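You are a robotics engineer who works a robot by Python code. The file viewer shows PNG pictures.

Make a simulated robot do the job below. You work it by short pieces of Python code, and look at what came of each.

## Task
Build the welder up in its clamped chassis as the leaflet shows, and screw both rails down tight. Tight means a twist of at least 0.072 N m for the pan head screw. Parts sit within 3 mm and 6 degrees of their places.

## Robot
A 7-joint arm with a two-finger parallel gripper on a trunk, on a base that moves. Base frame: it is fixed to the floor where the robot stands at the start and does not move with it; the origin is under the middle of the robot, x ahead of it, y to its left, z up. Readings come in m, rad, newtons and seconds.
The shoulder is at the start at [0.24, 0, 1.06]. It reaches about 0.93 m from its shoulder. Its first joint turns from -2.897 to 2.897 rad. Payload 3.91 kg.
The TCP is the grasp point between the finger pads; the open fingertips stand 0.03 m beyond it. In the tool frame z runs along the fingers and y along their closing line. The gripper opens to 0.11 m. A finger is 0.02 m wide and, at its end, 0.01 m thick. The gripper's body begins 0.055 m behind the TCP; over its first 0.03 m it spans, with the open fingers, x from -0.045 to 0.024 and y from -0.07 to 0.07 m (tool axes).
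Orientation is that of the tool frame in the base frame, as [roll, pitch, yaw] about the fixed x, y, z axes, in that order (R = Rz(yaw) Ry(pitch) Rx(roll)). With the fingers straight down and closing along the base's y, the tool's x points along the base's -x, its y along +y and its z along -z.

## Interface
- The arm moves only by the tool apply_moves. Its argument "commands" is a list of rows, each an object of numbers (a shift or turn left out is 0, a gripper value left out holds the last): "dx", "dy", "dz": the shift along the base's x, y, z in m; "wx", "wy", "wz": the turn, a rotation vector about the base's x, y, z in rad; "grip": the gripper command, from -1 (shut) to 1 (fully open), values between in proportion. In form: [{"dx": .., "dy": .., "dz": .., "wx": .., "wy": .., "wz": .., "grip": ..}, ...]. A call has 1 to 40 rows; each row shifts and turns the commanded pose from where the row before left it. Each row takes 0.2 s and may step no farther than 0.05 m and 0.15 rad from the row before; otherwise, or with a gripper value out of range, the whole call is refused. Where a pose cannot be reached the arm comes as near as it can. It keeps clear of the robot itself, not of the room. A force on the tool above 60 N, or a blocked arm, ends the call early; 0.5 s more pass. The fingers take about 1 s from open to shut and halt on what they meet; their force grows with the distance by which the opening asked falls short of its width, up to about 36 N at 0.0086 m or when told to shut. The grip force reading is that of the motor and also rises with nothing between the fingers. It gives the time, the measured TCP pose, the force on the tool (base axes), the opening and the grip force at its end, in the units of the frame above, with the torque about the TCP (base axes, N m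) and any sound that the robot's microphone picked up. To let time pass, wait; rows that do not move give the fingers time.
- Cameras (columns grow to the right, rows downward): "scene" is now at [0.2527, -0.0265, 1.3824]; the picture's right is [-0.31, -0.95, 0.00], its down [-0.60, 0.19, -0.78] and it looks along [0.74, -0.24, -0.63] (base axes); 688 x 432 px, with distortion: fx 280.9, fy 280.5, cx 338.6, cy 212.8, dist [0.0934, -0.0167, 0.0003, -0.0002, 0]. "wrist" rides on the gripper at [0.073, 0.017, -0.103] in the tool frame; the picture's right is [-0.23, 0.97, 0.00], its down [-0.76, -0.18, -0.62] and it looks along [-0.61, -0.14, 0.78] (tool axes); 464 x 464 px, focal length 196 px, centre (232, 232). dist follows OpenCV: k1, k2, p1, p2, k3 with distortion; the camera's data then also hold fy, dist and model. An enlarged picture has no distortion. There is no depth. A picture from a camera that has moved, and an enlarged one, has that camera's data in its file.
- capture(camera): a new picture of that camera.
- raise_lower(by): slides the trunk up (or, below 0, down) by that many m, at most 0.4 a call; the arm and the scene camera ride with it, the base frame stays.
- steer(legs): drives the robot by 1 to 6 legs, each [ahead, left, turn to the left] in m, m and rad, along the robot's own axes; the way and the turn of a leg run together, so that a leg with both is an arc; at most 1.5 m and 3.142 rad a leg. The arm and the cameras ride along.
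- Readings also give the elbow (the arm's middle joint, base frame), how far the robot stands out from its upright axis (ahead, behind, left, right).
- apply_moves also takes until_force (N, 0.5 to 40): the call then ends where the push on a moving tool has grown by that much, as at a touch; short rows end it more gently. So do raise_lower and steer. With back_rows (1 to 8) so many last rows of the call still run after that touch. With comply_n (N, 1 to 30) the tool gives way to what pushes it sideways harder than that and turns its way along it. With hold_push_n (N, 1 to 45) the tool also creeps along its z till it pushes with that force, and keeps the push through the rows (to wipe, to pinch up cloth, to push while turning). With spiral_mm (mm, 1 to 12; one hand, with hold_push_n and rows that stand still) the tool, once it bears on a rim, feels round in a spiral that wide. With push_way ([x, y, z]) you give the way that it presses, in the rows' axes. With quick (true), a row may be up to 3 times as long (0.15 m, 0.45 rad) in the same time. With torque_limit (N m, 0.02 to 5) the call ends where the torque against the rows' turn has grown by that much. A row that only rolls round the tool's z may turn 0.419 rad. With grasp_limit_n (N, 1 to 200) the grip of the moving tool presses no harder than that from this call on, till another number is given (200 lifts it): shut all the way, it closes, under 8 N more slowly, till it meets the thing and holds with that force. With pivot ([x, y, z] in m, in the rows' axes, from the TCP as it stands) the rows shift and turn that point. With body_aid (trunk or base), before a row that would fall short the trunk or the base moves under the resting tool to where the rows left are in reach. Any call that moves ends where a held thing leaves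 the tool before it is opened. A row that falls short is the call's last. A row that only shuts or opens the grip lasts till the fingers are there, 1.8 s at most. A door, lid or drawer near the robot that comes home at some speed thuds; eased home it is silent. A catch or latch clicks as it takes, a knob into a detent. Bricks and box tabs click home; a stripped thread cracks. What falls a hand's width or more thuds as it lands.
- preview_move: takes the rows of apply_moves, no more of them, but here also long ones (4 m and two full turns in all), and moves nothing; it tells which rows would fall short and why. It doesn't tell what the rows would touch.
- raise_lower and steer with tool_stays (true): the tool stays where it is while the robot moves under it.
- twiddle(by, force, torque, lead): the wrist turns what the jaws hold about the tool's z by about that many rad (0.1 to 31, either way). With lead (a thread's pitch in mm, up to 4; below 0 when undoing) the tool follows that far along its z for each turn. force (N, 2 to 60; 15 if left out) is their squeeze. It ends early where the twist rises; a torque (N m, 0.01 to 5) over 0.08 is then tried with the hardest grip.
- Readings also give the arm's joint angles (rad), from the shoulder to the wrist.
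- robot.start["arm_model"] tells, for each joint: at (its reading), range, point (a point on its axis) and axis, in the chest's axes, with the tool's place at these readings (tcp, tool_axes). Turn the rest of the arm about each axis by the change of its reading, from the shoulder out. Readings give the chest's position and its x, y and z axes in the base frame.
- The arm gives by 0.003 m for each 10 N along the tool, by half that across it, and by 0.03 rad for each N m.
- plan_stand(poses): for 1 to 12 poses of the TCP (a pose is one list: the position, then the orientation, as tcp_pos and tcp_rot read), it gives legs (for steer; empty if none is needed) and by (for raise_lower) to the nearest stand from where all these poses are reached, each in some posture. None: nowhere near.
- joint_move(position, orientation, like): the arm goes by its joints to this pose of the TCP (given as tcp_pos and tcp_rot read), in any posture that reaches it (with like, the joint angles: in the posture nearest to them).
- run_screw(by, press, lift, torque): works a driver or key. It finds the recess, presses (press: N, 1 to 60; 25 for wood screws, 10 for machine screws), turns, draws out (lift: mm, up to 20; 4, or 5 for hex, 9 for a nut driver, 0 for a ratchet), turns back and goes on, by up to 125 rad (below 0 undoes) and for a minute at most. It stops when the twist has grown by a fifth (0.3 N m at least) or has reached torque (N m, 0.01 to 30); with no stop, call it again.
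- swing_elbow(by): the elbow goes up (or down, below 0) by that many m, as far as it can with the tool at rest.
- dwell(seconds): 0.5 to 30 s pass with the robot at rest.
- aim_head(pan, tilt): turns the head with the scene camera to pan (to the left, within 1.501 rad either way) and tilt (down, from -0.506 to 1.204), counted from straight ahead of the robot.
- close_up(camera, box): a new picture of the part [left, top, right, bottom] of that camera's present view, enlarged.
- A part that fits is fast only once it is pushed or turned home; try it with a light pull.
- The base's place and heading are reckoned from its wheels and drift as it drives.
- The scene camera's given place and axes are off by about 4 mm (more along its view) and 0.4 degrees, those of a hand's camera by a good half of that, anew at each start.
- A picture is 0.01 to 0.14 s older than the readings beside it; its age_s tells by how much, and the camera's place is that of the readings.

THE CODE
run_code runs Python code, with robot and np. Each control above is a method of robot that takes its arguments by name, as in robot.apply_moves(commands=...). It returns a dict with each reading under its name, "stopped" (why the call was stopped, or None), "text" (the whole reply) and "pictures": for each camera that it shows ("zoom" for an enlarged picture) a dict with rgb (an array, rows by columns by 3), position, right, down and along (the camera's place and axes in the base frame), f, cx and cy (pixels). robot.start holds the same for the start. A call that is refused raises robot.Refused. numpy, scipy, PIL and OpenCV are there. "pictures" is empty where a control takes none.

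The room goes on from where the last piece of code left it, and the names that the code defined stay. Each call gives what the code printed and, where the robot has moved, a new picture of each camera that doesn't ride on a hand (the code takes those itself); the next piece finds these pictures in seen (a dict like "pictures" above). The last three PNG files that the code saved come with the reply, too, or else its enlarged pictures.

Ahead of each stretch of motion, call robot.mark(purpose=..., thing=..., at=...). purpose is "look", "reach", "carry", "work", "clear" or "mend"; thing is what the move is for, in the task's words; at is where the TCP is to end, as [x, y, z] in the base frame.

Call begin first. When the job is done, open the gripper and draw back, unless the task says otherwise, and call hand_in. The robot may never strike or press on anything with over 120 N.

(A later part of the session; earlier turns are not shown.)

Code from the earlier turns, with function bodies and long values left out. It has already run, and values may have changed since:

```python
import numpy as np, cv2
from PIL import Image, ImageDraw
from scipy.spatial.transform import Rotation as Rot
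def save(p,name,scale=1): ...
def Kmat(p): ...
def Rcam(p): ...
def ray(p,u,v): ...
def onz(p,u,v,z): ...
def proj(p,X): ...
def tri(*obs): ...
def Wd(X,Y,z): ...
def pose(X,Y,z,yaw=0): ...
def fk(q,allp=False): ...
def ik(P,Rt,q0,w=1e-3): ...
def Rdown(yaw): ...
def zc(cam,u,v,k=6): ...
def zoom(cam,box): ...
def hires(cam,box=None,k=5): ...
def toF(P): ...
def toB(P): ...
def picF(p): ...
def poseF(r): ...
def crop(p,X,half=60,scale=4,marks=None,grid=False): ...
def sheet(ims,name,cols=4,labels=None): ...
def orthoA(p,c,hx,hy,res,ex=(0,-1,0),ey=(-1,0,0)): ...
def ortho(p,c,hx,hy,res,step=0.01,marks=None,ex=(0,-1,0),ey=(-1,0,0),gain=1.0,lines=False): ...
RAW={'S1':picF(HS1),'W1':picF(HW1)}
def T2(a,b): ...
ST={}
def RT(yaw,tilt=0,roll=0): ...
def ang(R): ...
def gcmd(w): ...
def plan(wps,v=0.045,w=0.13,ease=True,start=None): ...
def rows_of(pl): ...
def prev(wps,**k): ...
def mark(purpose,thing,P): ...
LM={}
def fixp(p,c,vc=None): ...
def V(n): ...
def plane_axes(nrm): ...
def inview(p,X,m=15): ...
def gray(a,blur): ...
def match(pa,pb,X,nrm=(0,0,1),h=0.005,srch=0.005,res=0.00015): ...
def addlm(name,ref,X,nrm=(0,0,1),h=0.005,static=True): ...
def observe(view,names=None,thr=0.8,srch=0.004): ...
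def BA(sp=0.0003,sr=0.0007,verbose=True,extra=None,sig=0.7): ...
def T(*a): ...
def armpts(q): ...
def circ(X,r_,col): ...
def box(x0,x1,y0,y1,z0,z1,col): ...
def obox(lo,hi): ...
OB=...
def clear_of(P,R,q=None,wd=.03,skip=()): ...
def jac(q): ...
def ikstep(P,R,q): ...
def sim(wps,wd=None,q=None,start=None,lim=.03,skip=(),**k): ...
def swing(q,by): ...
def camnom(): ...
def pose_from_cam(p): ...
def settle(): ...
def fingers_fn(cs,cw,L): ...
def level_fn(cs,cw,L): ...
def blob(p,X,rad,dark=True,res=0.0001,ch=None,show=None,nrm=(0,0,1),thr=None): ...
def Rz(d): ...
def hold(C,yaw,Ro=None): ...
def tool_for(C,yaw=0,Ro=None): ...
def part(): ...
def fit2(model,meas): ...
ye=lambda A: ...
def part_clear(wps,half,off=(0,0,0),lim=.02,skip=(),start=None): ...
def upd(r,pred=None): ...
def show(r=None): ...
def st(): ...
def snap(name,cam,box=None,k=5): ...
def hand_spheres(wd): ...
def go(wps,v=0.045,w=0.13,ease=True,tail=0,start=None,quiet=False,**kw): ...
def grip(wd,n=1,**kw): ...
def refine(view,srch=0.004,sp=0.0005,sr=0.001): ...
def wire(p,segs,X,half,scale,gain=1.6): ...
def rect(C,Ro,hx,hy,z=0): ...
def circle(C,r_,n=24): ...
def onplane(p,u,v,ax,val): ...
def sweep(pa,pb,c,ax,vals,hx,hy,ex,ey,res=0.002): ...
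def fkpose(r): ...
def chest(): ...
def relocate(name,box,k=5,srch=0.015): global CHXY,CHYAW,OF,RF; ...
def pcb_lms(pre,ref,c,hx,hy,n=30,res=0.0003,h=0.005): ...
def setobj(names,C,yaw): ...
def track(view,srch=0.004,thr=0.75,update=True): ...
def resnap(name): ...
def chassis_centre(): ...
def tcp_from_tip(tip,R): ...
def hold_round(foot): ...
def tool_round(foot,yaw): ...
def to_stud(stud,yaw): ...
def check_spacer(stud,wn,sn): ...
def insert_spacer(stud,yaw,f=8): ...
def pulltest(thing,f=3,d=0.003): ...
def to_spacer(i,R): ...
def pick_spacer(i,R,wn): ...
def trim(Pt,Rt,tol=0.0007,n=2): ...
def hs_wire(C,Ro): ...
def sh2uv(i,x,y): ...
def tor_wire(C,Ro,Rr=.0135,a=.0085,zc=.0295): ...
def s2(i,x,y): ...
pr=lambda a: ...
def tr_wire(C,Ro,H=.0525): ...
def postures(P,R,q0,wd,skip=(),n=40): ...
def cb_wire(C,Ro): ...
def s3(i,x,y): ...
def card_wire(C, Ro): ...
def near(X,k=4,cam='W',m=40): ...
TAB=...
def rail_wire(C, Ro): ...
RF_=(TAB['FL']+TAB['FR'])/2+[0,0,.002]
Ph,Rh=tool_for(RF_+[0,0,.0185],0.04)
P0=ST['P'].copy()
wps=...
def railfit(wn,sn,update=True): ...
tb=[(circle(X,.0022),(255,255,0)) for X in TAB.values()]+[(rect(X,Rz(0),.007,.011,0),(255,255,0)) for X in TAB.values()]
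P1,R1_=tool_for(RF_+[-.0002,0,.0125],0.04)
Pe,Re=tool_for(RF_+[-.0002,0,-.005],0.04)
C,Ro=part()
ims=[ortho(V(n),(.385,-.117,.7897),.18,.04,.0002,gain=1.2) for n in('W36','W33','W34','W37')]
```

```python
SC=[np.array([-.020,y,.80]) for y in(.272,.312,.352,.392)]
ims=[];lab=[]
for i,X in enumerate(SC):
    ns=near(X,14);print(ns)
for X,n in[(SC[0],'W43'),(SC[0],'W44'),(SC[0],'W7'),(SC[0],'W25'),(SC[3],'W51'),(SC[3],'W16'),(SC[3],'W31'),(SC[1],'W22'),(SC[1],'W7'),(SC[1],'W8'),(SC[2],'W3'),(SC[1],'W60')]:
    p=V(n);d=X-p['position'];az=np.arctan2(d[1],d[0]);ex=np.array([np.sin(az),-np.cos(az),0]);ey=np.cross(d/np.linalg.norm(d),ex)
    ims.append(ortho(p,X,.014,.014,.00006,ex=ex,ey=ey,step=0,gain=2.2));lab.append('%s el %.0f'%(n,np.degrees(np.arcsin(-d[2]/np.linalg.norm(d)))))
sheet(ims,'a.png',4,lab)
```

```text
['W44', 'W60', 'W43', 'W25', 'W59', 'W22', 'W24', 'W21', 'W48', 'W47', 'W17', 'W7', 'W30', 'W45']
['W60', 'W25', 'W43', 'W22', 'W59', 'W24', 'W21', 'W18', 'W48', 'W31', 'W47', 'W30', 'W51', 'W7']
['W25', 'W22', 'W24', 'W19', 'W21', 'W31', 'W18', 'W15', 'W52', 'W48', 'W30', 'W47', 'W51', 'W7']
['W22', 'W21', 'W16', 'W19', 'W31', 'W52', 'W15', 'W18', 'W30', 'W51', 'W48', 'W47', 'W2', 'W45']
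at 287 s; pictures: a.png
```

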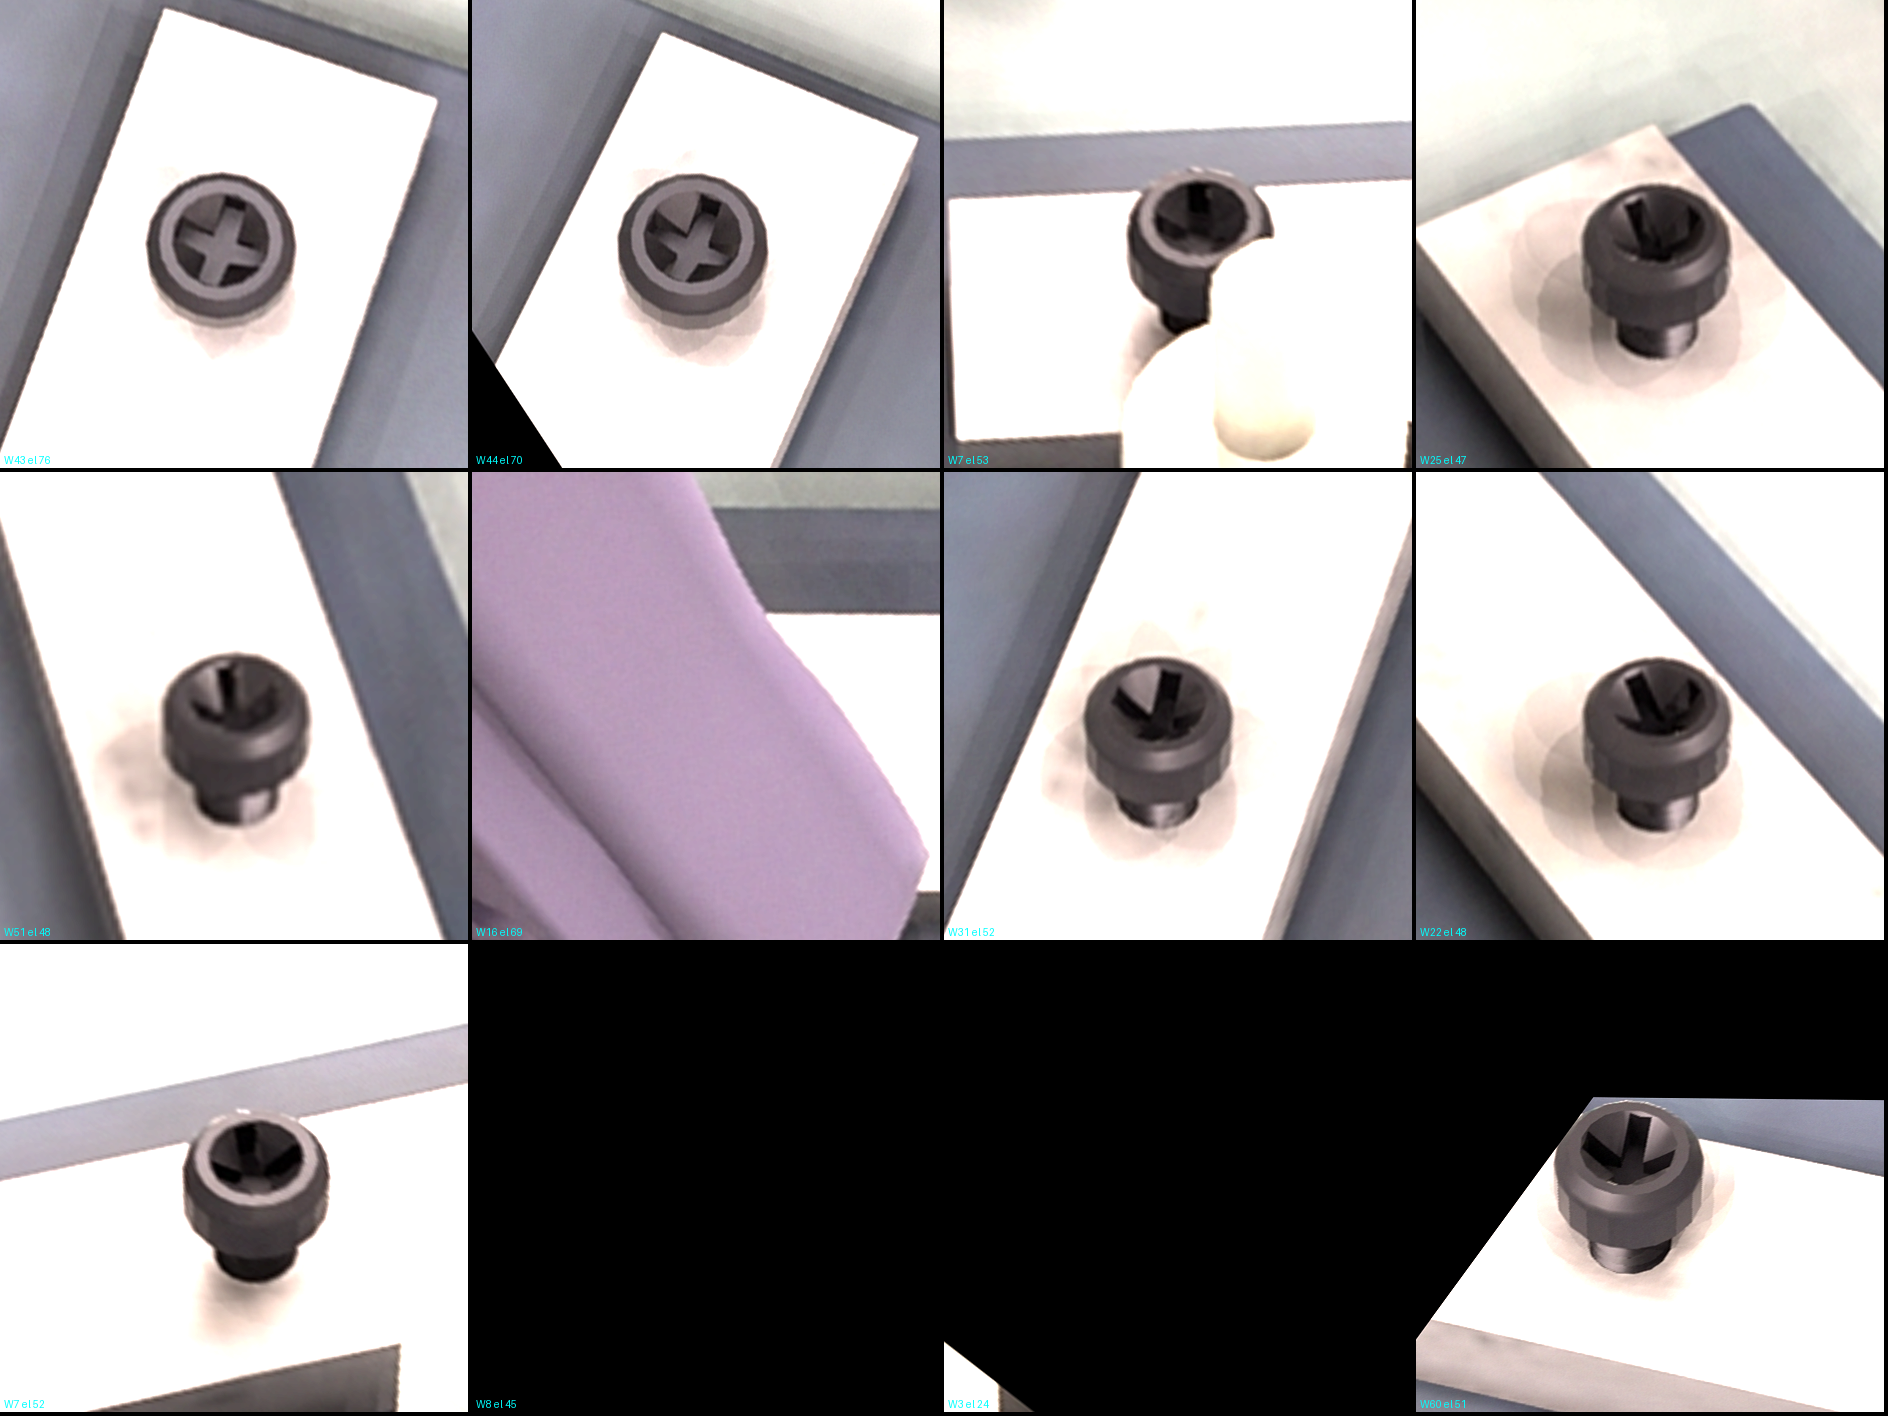

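```python
def at_stand(sx,sy,z=1.16):
    ST['simshift']=0;c_,_=chest();ST['simshift']=np.array([sx-.1-c_[0],sy-c_[1],z-c_[2]]);return ST['simshift'].copy()
Rg_=Rot.from_euler('y',-30,degrees=True).as_matrix()
for nm,y in(('gusL',.067),('gusR',-.185)): OB[nm]=(np.array([.308,y,.785])+Rg_@np.array([-.02,0,.085]),Rg_,np.array([.02,.003,.09]))
TL=45;OFF=.048
P0=ST['P'].copy()
Rg=RT(-90,TL);Pg=tcp_from_tip(np.array([.369,-.1172-OFF,.7882]),Rg)
d1=at_stand(-.275,-.17);ST['simshift']=0;print(d1)
Pa=np.array([Pg[0]-.012,Pg[1],1.11])-d1*[1,1,0]
wps=[(P0+[0,0,.035],None,.03,.015),((.03,.07,1.12),RT(-90,22),.06,.05),(Pa,Rg,.072)]
q=sim(wps,wd=.03,skip=('railF',),lim=.04);prev(wps)
at_stand(-.275,-.17);Pb=Pa+d1*[1,1,0];print('after steer',Pb,np.round(armpts(q)[2][3],3))
w2=[((.362,Pg[1]-.01,1.03),Rg),((.364,Pg[1]-.005,.88),Rg),(Pg,Rg)]
q2=sim(w2,q=q,wd=.072,start=(Pb,Rg),lim=.045)
Pc=np.array([.355,Pg[1],1.11]);q3=sim([((.364,Pg[1],.88),Rg),((.362,Pg[1],1.03),Rg),(Pc,Rg)],q=q2,wd=.02,start=(Pg,Rg),lim=.045)
for sx,sy in((-.41,.13),(-.42,.22),(-.42,.28),(-.39,.30)):
    d2=at_stand(sx,sy)-d1;print('== stand',sx,sy)
    Pp=tcp_from_tip(np.array([.0555,-.0016-OFF,1.0266]),Rg)
    q4=sim([(Pp+[0,0,.06],Rg),(Pp,Rg)],q=q3,wd=.02,start=(Pc+d2*[1,1,0],Rg),lim=.03,skip=('railF',))
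    S=np.array([-.02,.272,.83]);Rs=RT(-90)
    q5=sim([(Pp+[0,0,.06],Rg),((-.02,.25,1.11),Rs),(S,Rs)],q=q4,wd=.02,start=(Pp,Rg),lim=.04,skip=('railF','bar','bench'))
    q6=sim([((-.02,.25,1.11),Rs),(TAB['BR']+[0,0,.09],Rs),(TAB['BR']+[0,0,.033],Rs)],q=q5,wd=.02,start=(S,Rs),lim=.0)
ST['simshift']=0
```

```text
[ 0.138  -0.3025  0.0015]
sim: ikerr 0.0000 q [ 0.75  1.56 -1.26  1.04 -0.99  1.57 -1.2 ] elb [-0.127 -0.088  1.166] | 
9 rows: every row is in reach
after steer [ 0.357  -0.1864  1.11  ] [ 0.011 -0.391  1.168]
sim: ikerr 0.0000 q [ 0.64  1.19 -1.42  0.76 -1.15  1.36 -1.61] elb [ 0.015 -0.342  1.03 ] | finger-bench 3@100%, finger-stand 4@100%, body-wallBack 8@100%, finger-gusR 16@100%, body-leaflet 17@37%, wrist-wallBack 20@100%, finger-wallBack 21@100%, finger-leaflet 29@25%, camera-wallBack 30@100%, forearm-wallBack 30@100%, flange-wallBack 34@100%, box-bench 40@100%, flange-leaflet 44@50%
sim: ikerr 0.0000 q [ 0.76  1.56 -1.26  1.06 -0.99  1.57 -1.19] elb [ 0.01  -0.393  1.166] | finger-bench 3@0%, body-wallBack 8@0%, body-leaflet 17@62%, wrist-wallBack 20@0%, finger-stand 30@0%, camera-wallBack 30@0%, forearm-wallBack 30@0%, flange-wallBack 34@0%, finger-gusR 40@0%, box-bench 40@0%, forearm-leaflet 43@25%, flange-leaflet 44@50%
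== stand -0.41 0.13
sim: ikerr 0.0000 q [ 1.34  1.38 -1.27  1.47 -1.    1.71 -1.32] elb [-0.295 -0.208  1.103] | 
sim: ikerr 0.0000 q [ 0.63  1.64 -1.96  2.05 -1.7   1.2  -0.13] elb [-0.099 -0.054  1.17 ] | forearm-wallL 15@100%, forearm-tabFL 21@100%, box-wallR 32@0%, box-tabBR 33@0%, forearm-flFL 38@100%
sim: ikerr 0.0000 q [ 1.35  1.74 -1.47  1.6  -1.4   1.67 -1.31] elb [-0.299 -0.208  1.223] | finger-bar -3@0%
== stand -0.42 0.22
sim: ikerr 0.0000 q [ 1.28  1.44 -1.26  1.13 -1.02  1.86 -1.55] elb [-0.284 -0.113  1.123] | 
sim: ikerr 0.0000 q [ 0.89  1.57 -1.92  2.09 -1.75  1.27 -0.34] elb [-0.167 -0.038  1.149] | forearm-wallL 10@100%, forearm-tabFL 13@100%, forearm-flFL 27@100%, box-wallR 32@0%, box-tabBR 33@0%
sim: ikerr 0.0000 q [ 1.33  1.71 -1.47  1.33 -1.46  1.7  -1.56] elb [-0.301 -0.117  1.214] | finger-bar -3@0%
== stand -0.42 0.28
sim: ikerr 0.0000 q [ 1.21  1.52 -1.33  0.83 -0.99  1.95 -1.76] elb [-0.26  -0.044  1.15 ] | 
sim: ikerr 0.0000 q [ 1.03  1.61 -1.94  2.1  -1.73  1.23 -0.48] elb [-0.206 -0.012  1.16 ] | forearm-wallL 16@100%, forearm-tabFL 20@100%, forearm-flFL 32@100%, box-wallR 32@0%, box-tabBR 33@0%
sim: ikerr 0.0000 q [ 1.3   1.74 -1.54  1.11 -1.43  1.67 -1.75] elb [-0.29  -0.052  1.222] | finger-bar -3@0%
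== stand -0.39 0.3
sim: ikerr 0.0000 q [ 1.29  1.54 -1.4   0.87 -0.94  1.95 -1.8 ] elb [-0.256 -0.036  1.156] | 
sim: ikerr 0.0000 q [ 1.1   1.68 -2.    2.19 -1.74  1.16 -0.46] elb [-0.197 -0.005  1.185] | forearm-wallL 23@100%, forearm-tabFL 27@100%, box-wallR 32@0%, box-tabBR 33@0%, forearm-flFL 39@100%
sim: ikerr 0.0000 q [ 1.38  1.77 -1.58  1.16 -1.38  1.64 -1.78] elb [-0.288 -0.039  1.232] | finger-bar -3@0%
at 287 s; pictures: scene
```

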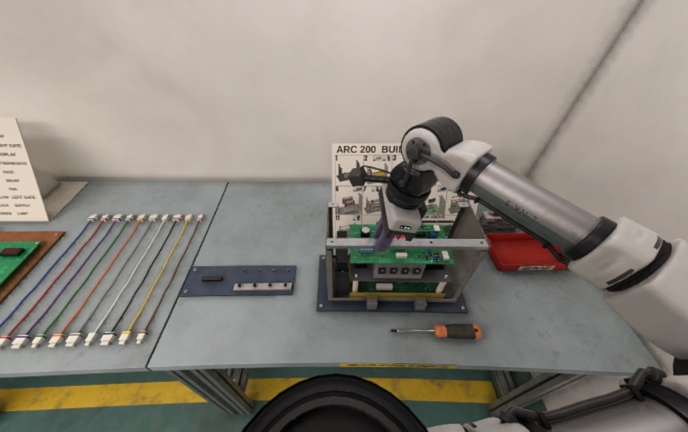

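```python
snap('S62','scene',[400,330,688,432],k=3)
a=ortho(V('W61'),(-.45,.1,0.0),.5,.4,.001,step=.1,gain=1.5)
b=ortho(V('W59'),(-.45,.1,0.0),.5,.4,.001,step=.1,gain=1.5)
im=Image.fromarray(np.clip(RAW['S62']['rgb']*1.6,0,255).astype(np.uint8));im.thumbnail((1000,800))
s0=picF(robot.start['pictures']['scene']);w0=picF(robot.start['pictures']['wrist'])
d=ortho(w0,(-.1,-.1,0.0),.7,.4,.0014,step=.1,gain=1.5)
sheet([a,b,im,d],'a.png',2);Image.open('a.png').resize((1800,1440)).save('a.png')
print(toF([*ST['r']['robot x, y, heading'][:2],0]))
```

```text
[-0.6503  0.1306  0.    ]
at 287 s; pictures: a.png
```

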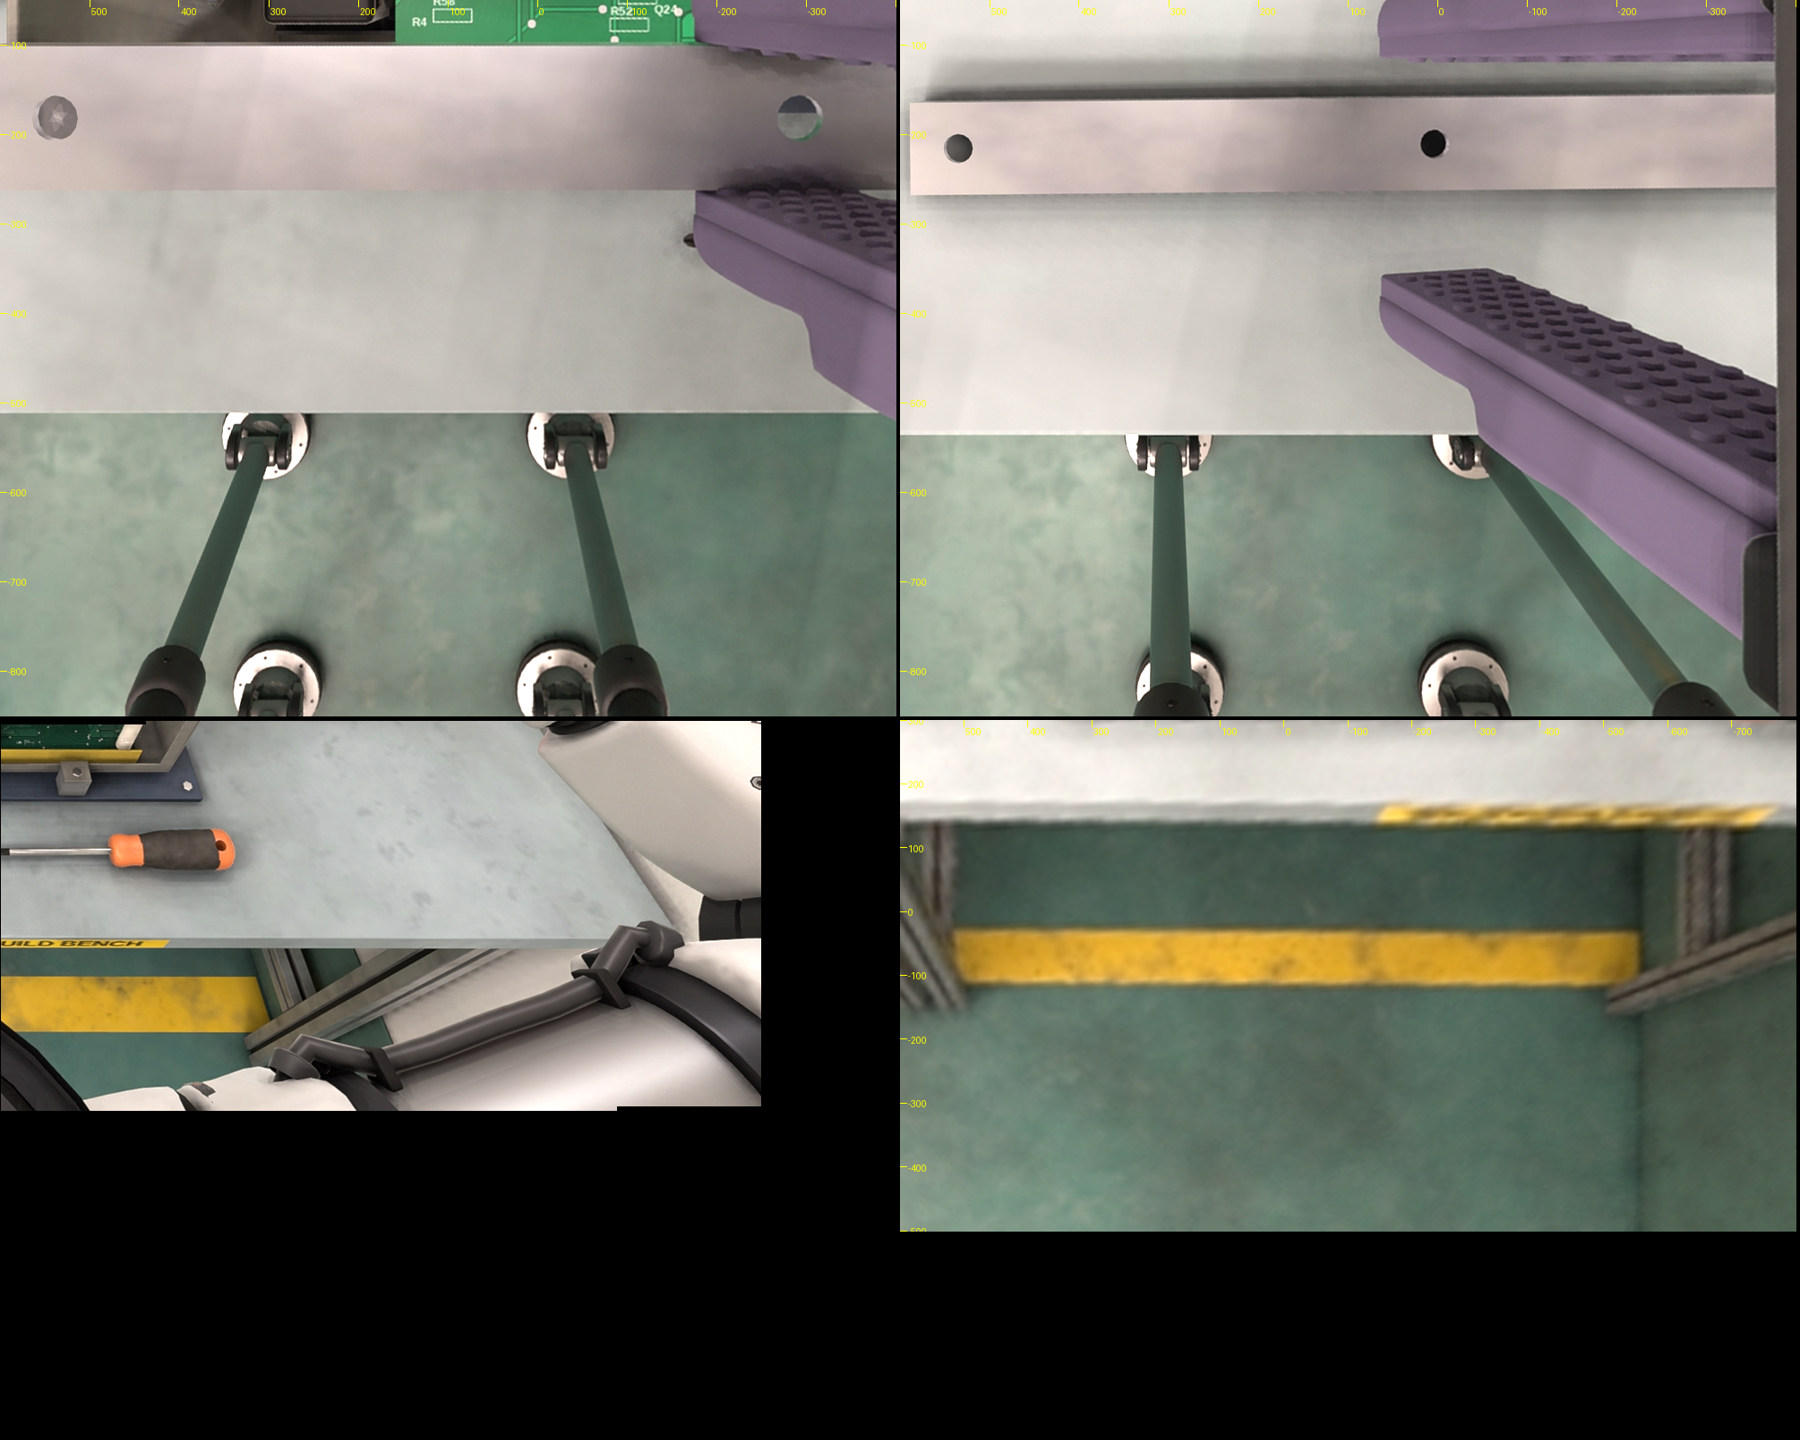

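```python
Pg=tcp_from_tip(np.array([.370,-.1172-OFF,.7882]),Rg)
mark('clear','rail',P0+[0,0,.06])
ST['load']=0
grip(.03); ST['cmd']=None
mark('reach','second rail',Pg)
wps=[(P0+[0,0,.035],None,.03,.015),((.03,.07,1.12),RT(-90,22),.06,.05),(Pa+[0,0,.005],Rg,.068)]
r=go(wps,v=.04)
snap('S63','scene',[310,190,510,290],k=6); observe('S63')
snap('W63','wrist')
print(np.round(toF(r['elbow']),3),r['text'].split('stands out')[1][:40])
C=RF_;Ro=Rz(.04)
sheet([wire(V('S63'),rail_wire(C,Ro)+tb,C+Ro@[0,y,-.008],78,4,1.3) for y in(.14,-.14)],'a.png',3)
```

```text
t=288.2 P [ -53.7   44.8 1051.4] ypr [-89.62  12.34  -0.2 ] F [ 0.3 -1.2  0.3] T [-0.   -0.02  0.01] w 30.2 ff 0.0 elb [-0.337 -0.219  1.196] q [ 1.45  1.66 -1.34  2.19 -1.22  1.56 -0.81]
     tcp (0.1 -0.3 0.1) cam (0.0 -0.0 -1.0) fk (-0.0 -0.1 0.3) pred (-0.5 0.0 -0.1) chest z 1.1585
   > mean force: [0.24, -0.22, -0.02]
t=290.7 P [ 218.2  116.2 1115.1] ypr [-89.67  44.76   0.13] F [-0.3 -0.7  0.2] T [ 0.04 -0.01  0.01] w 68.2 ff 0.1 elb [-0.127 -0.083  1.168] q [ 0.74  1.57 -1.24  1.03 -1.    1.59 -1.19]
     tcp (-0.4 0.7 0.0) cam (-0.4 0.1 -0.3) fk (0.3 -0.2 0.8) pred (0.8 -0.1 -0.1) chest z 1.1585
[-0.127 -0.083  1.168] : [0.928, 0.34, 0.34, 0.34]
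chest positi
at 291 s; pictures: scene, a.png
```

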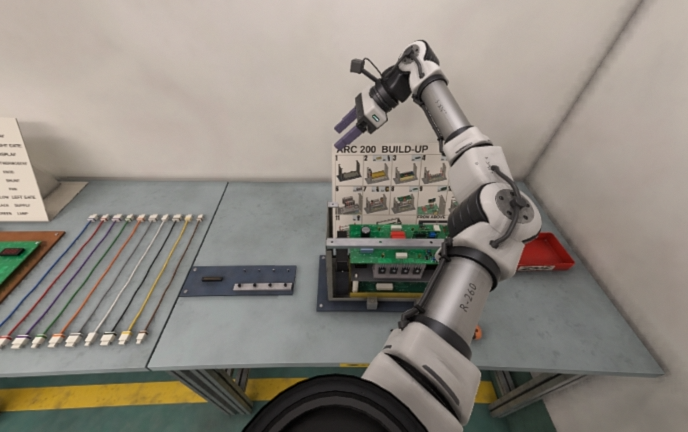

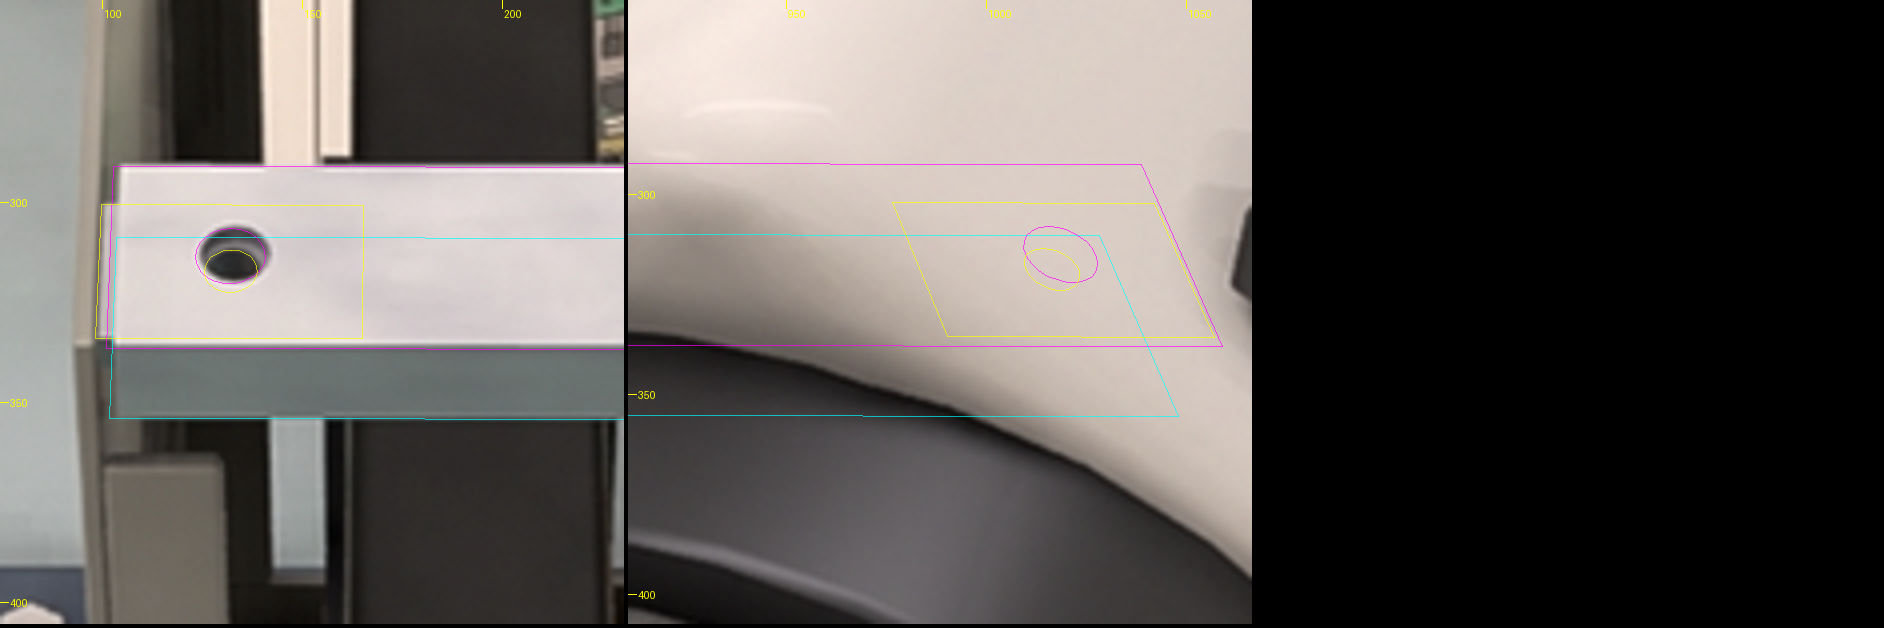

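```python
for n in('tabFL','tabFR'): LM[n]['static']=False
r=robot.steer(legs=[[0.137,-0.30,0]]); ST['r']=r; print(r['stopped'])
relocate('S64',[100,140,520,400])
snap('W64','wrist'); p=V('W64')
R2=np.array([.3911,-.1172,.7897])
im=Image.fromarray(RAW['S64']['rgb']);im.thumbnail((1100,1100))
sheet([im,wire(p,rail_wire(R2,Rz(0)),(1160,900),900,.45,1.2)],'a.png',2);Image.open('a.png').resize((1950,int(1950*Image.open('a.png').height/Image.open('a.png').width))).save('a.png')
```

```text
None
relocate 56 shift [-0.42 -2.85 -0.14] yaw -0.050 med res 0.09
relocate 55 shift [ 0.   -0.   -0.14] yaw 0.000 med res 0.09
chest [-0.3715 -0.1699] [-0.371  -0.1695  1.1583] yaw 0.55
t=293.7 P [ 359.7 -181.  1114.8] ypr [-89.23  44.83   0.  ] F [ 0.2 -0.2 -0.3] T [ 0.01 -0.01 -0.02] w 68.2 ff 0.0 elb [ 0.016 -0.388  1.167] q [ 0.75  1.57 -1.24  1.04 -1.    1.59 -1.19]
     tcp (0.2 0.4 -1.0) cam (-1.4 -1.0 0.3) fk (0.1 -0.1 0.4) pred - chest z 1.1583
at 294 s; pictures: scene, a.png
```

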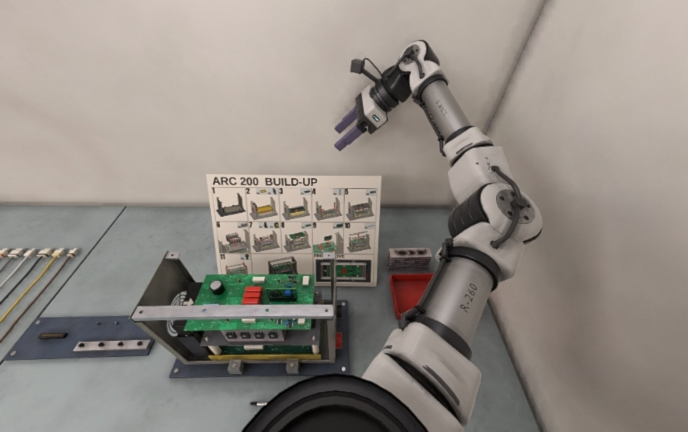

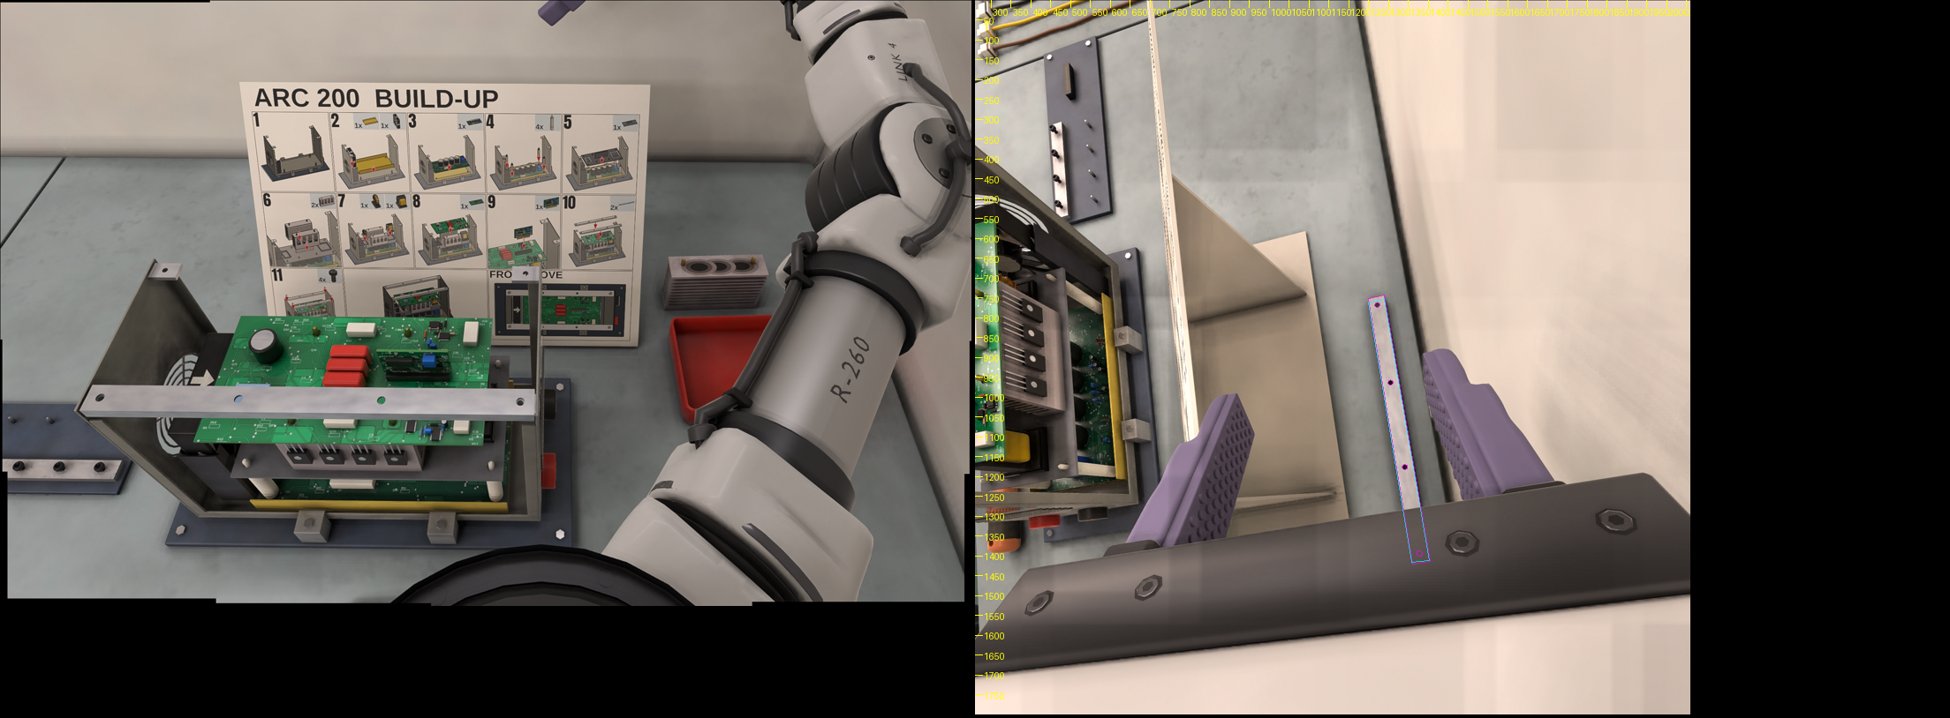

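```python
w2=[((.361,Pg[1]-.005,1.03),Rg),((.363,Pg[1]-.003,.90),Rg),(Pg+[-.002,0,.025],Rg)]
q=sim(w2+[(Pg,Rg)],lim=.06);prev(w2+[(Pg,Rg)])
r=go(w2,v=.022,tail=1)
print({k:round(v*1e3) for k,v in clear_of(ST['P'],ST['R'],r['joint angles'],.068).items() if v<.06})
snap('W65','wrist'); p=V('W65')
for y in(.147,.05,-.05):
    print(blob(p,R2+[0,y,0],.0029))
wire(p,rail_wire(R2,Rz(0)),(1160,800),800,1,1.3).save('a.png')
```

```text
sim: ikerr 0.0000 q [ 0.66  1.18 -1.41  0.78 -1.16  1.36 -1.6 ] elb [ 0.016 -0.345  1.027] | finger-bench 3@100%, body-wallBack 7@100%, finger-stand 7@100%, body-leaflet 17@43%, finger-gusR 18@100%, wrist-wallBack 19@100%, finger-wallBack 22@100%, camera-wallBack 29@100%, forearm-wallBack 29@100%, finger-leaflet 30@25%, flange-wallBack 33@100%, box-bench 40@100%, flange-leaflet 43@50%, forearm-leaflet 45@75%, body-gusR 47@100%, box-wallBack 47@100%, box-stand 49@100%, body-stand 50@100%, wrist-leaflet 53@68%, body-bench 54@100%, box-leaflet 56@31%
9 rows: every row is in reach
t=297.1 P [ 368.2 -188.   835.1] ypr [-90.12  44.94  -0.01] F [-0.4  0.2  0. ] T [-0.02 -0.05 -0.01] w 68.2 ff 0.1 elb [ 0.012 -0.358  1.036] q [ 0.7   1.2  -1.4   0.86 -1.17  1.37 -1.53]
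     tcp (-1.0 -0.9 0.7) cam (0.2 0.3 -1.0) fk (0.8 -0.4 1.0) pred (-0.2 1.5 -0.7) chest z 1.1587
{('finger', 'bench'): 28, ('camera', 'wallBack'): 31, ('body', 'wallBack'): 9, ('box', 'wallBack'): 49, ('flange', 'wallBack'): 35, ('finger', 'wallBack'): 24, ('wrist', 'wallBack'): 21, ('forearm', 'wallBack'): 31, ('forearm', 'leaflet'): 49, ('finger', 'stand'): 26, ('body', 'gusR'): 57, ('finger', 'gusR'): 28}
(array([0.3909, 0.0295, 0.7897]), np.float64(0.005636815842199033))
(array([ 0.3911, -0.0677,  0.7897]), np.float64(0.0056458437812646565))
(array([ 0.3913, -0.1679,  0.7897]), np.float64(0.005641331617681715))
at 297 s; pictures: scene, a.png
```

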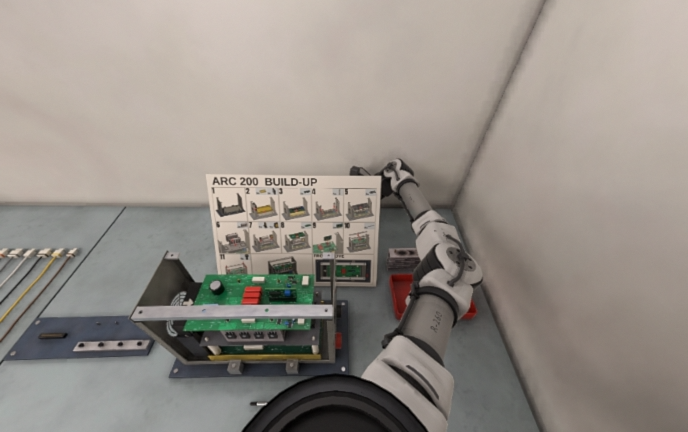

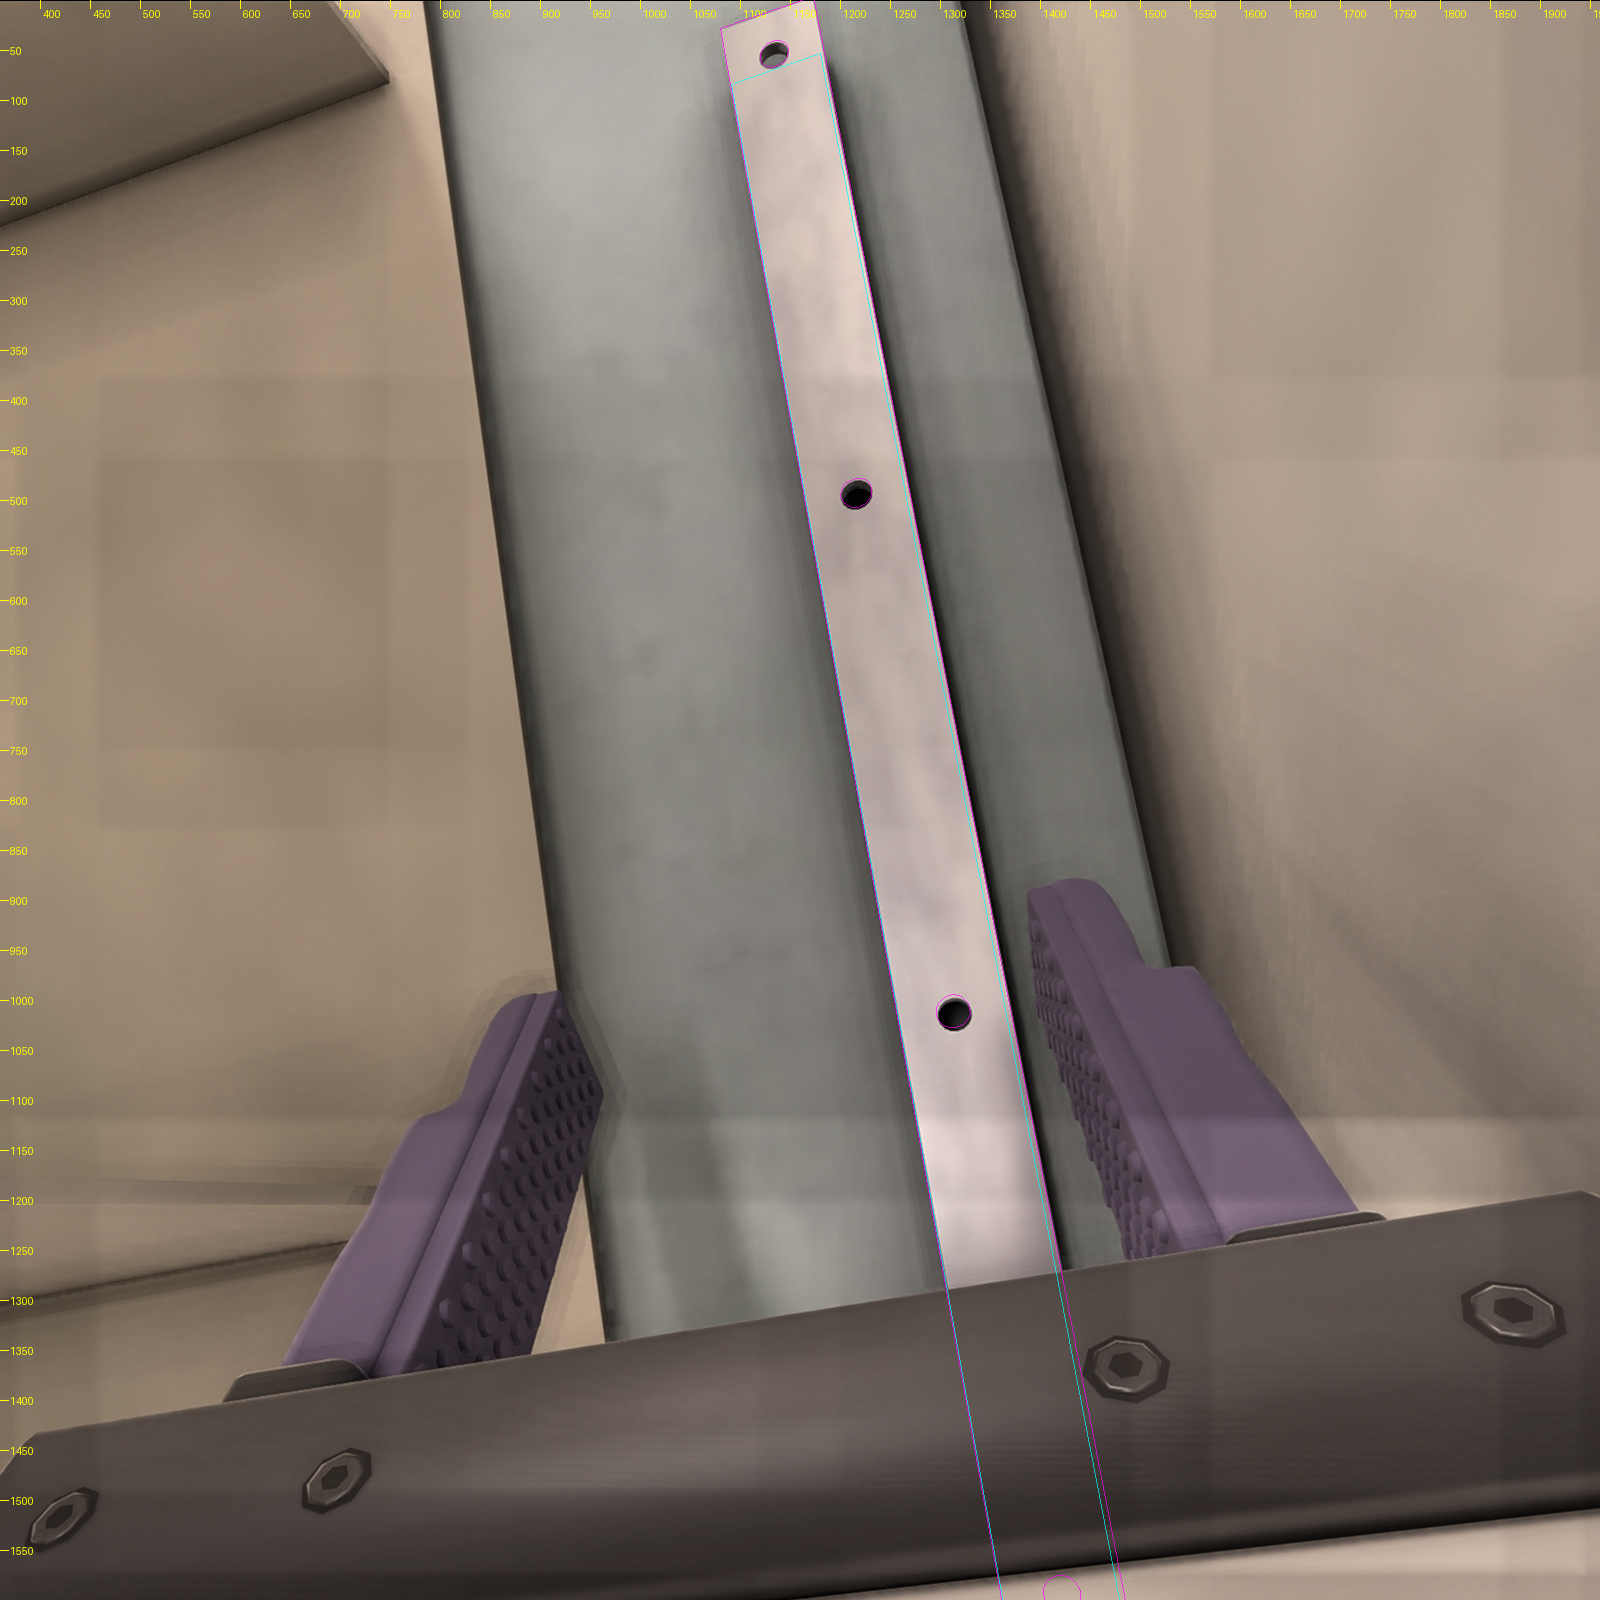

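```python
Pg2=Pg+[.0005,0,0]
r=go([(Pg2+[0,0,.015],Rg,None,.004),(Pg2,Rg)],v=0.005,ease=False,until_force=5,tail=1)
if not r['stopped']:
    r=grip(0)
snap('W66','wrist'); p=V('W66')
R2n=np.array([ST['P'][0],-.1175,.7897])
for y in(.05,-.05):
    print(blob(p,R2n+[0,y,0],.0029))
wire(p,rail_wire(R2n,Rz(0)),(1160,800),800,1,1.3).save('a.png')
```

```text
t=298.7 P [ 370.5 -185.5  809.8] ypr [-90.21  44.92   0.  ] F [-1.2  0.7 -0.2] T [ 0.03 -0.04 -0.01] w 68.2 ff 0.1 elb [ 0.016 -0.346  1.026] q [ 0.66  1.18 -1.4   0.79 -1.17  1.36 -1.59]
     tcp (-0.0 0.1 0.3) cam (-1.2 1.2 -0.6) fk (0.6 -0.3 1.3) pred (0.0 -1.0 -0.3) chest z 1.1587
t=299.7 P [ 371.2 -185.3  810.1] ypr [-89.67  44.88  -0.01] F [ 0.1 -0.2  0.7] T [-0.01 -0.01 -0.02] w 18.1 ff 36.3 elb [ 0.018 -0.343  1.028] q [ 0.65  1.18 -1.4   0.77 -1.17  1.37 -1.6 ]
     tcp (0.5 0.6 -0.8) cam (0.2 -0.3 0.5) fk (0.3 -0.1 1.2) pred (-0.7 -0.1 -0.3) chest z 1.1588
   > mean force: [-0.07, 0.01, 0.24]
(array([ 0.3705, -0.066 ,  0.7897]), np.float64(0.005610212254973356))
(array([ 0.3711, -0.1657,  0.7897]), np.float64(0.005638509681825245))
at 300 s; pictures: scene, a.png
```

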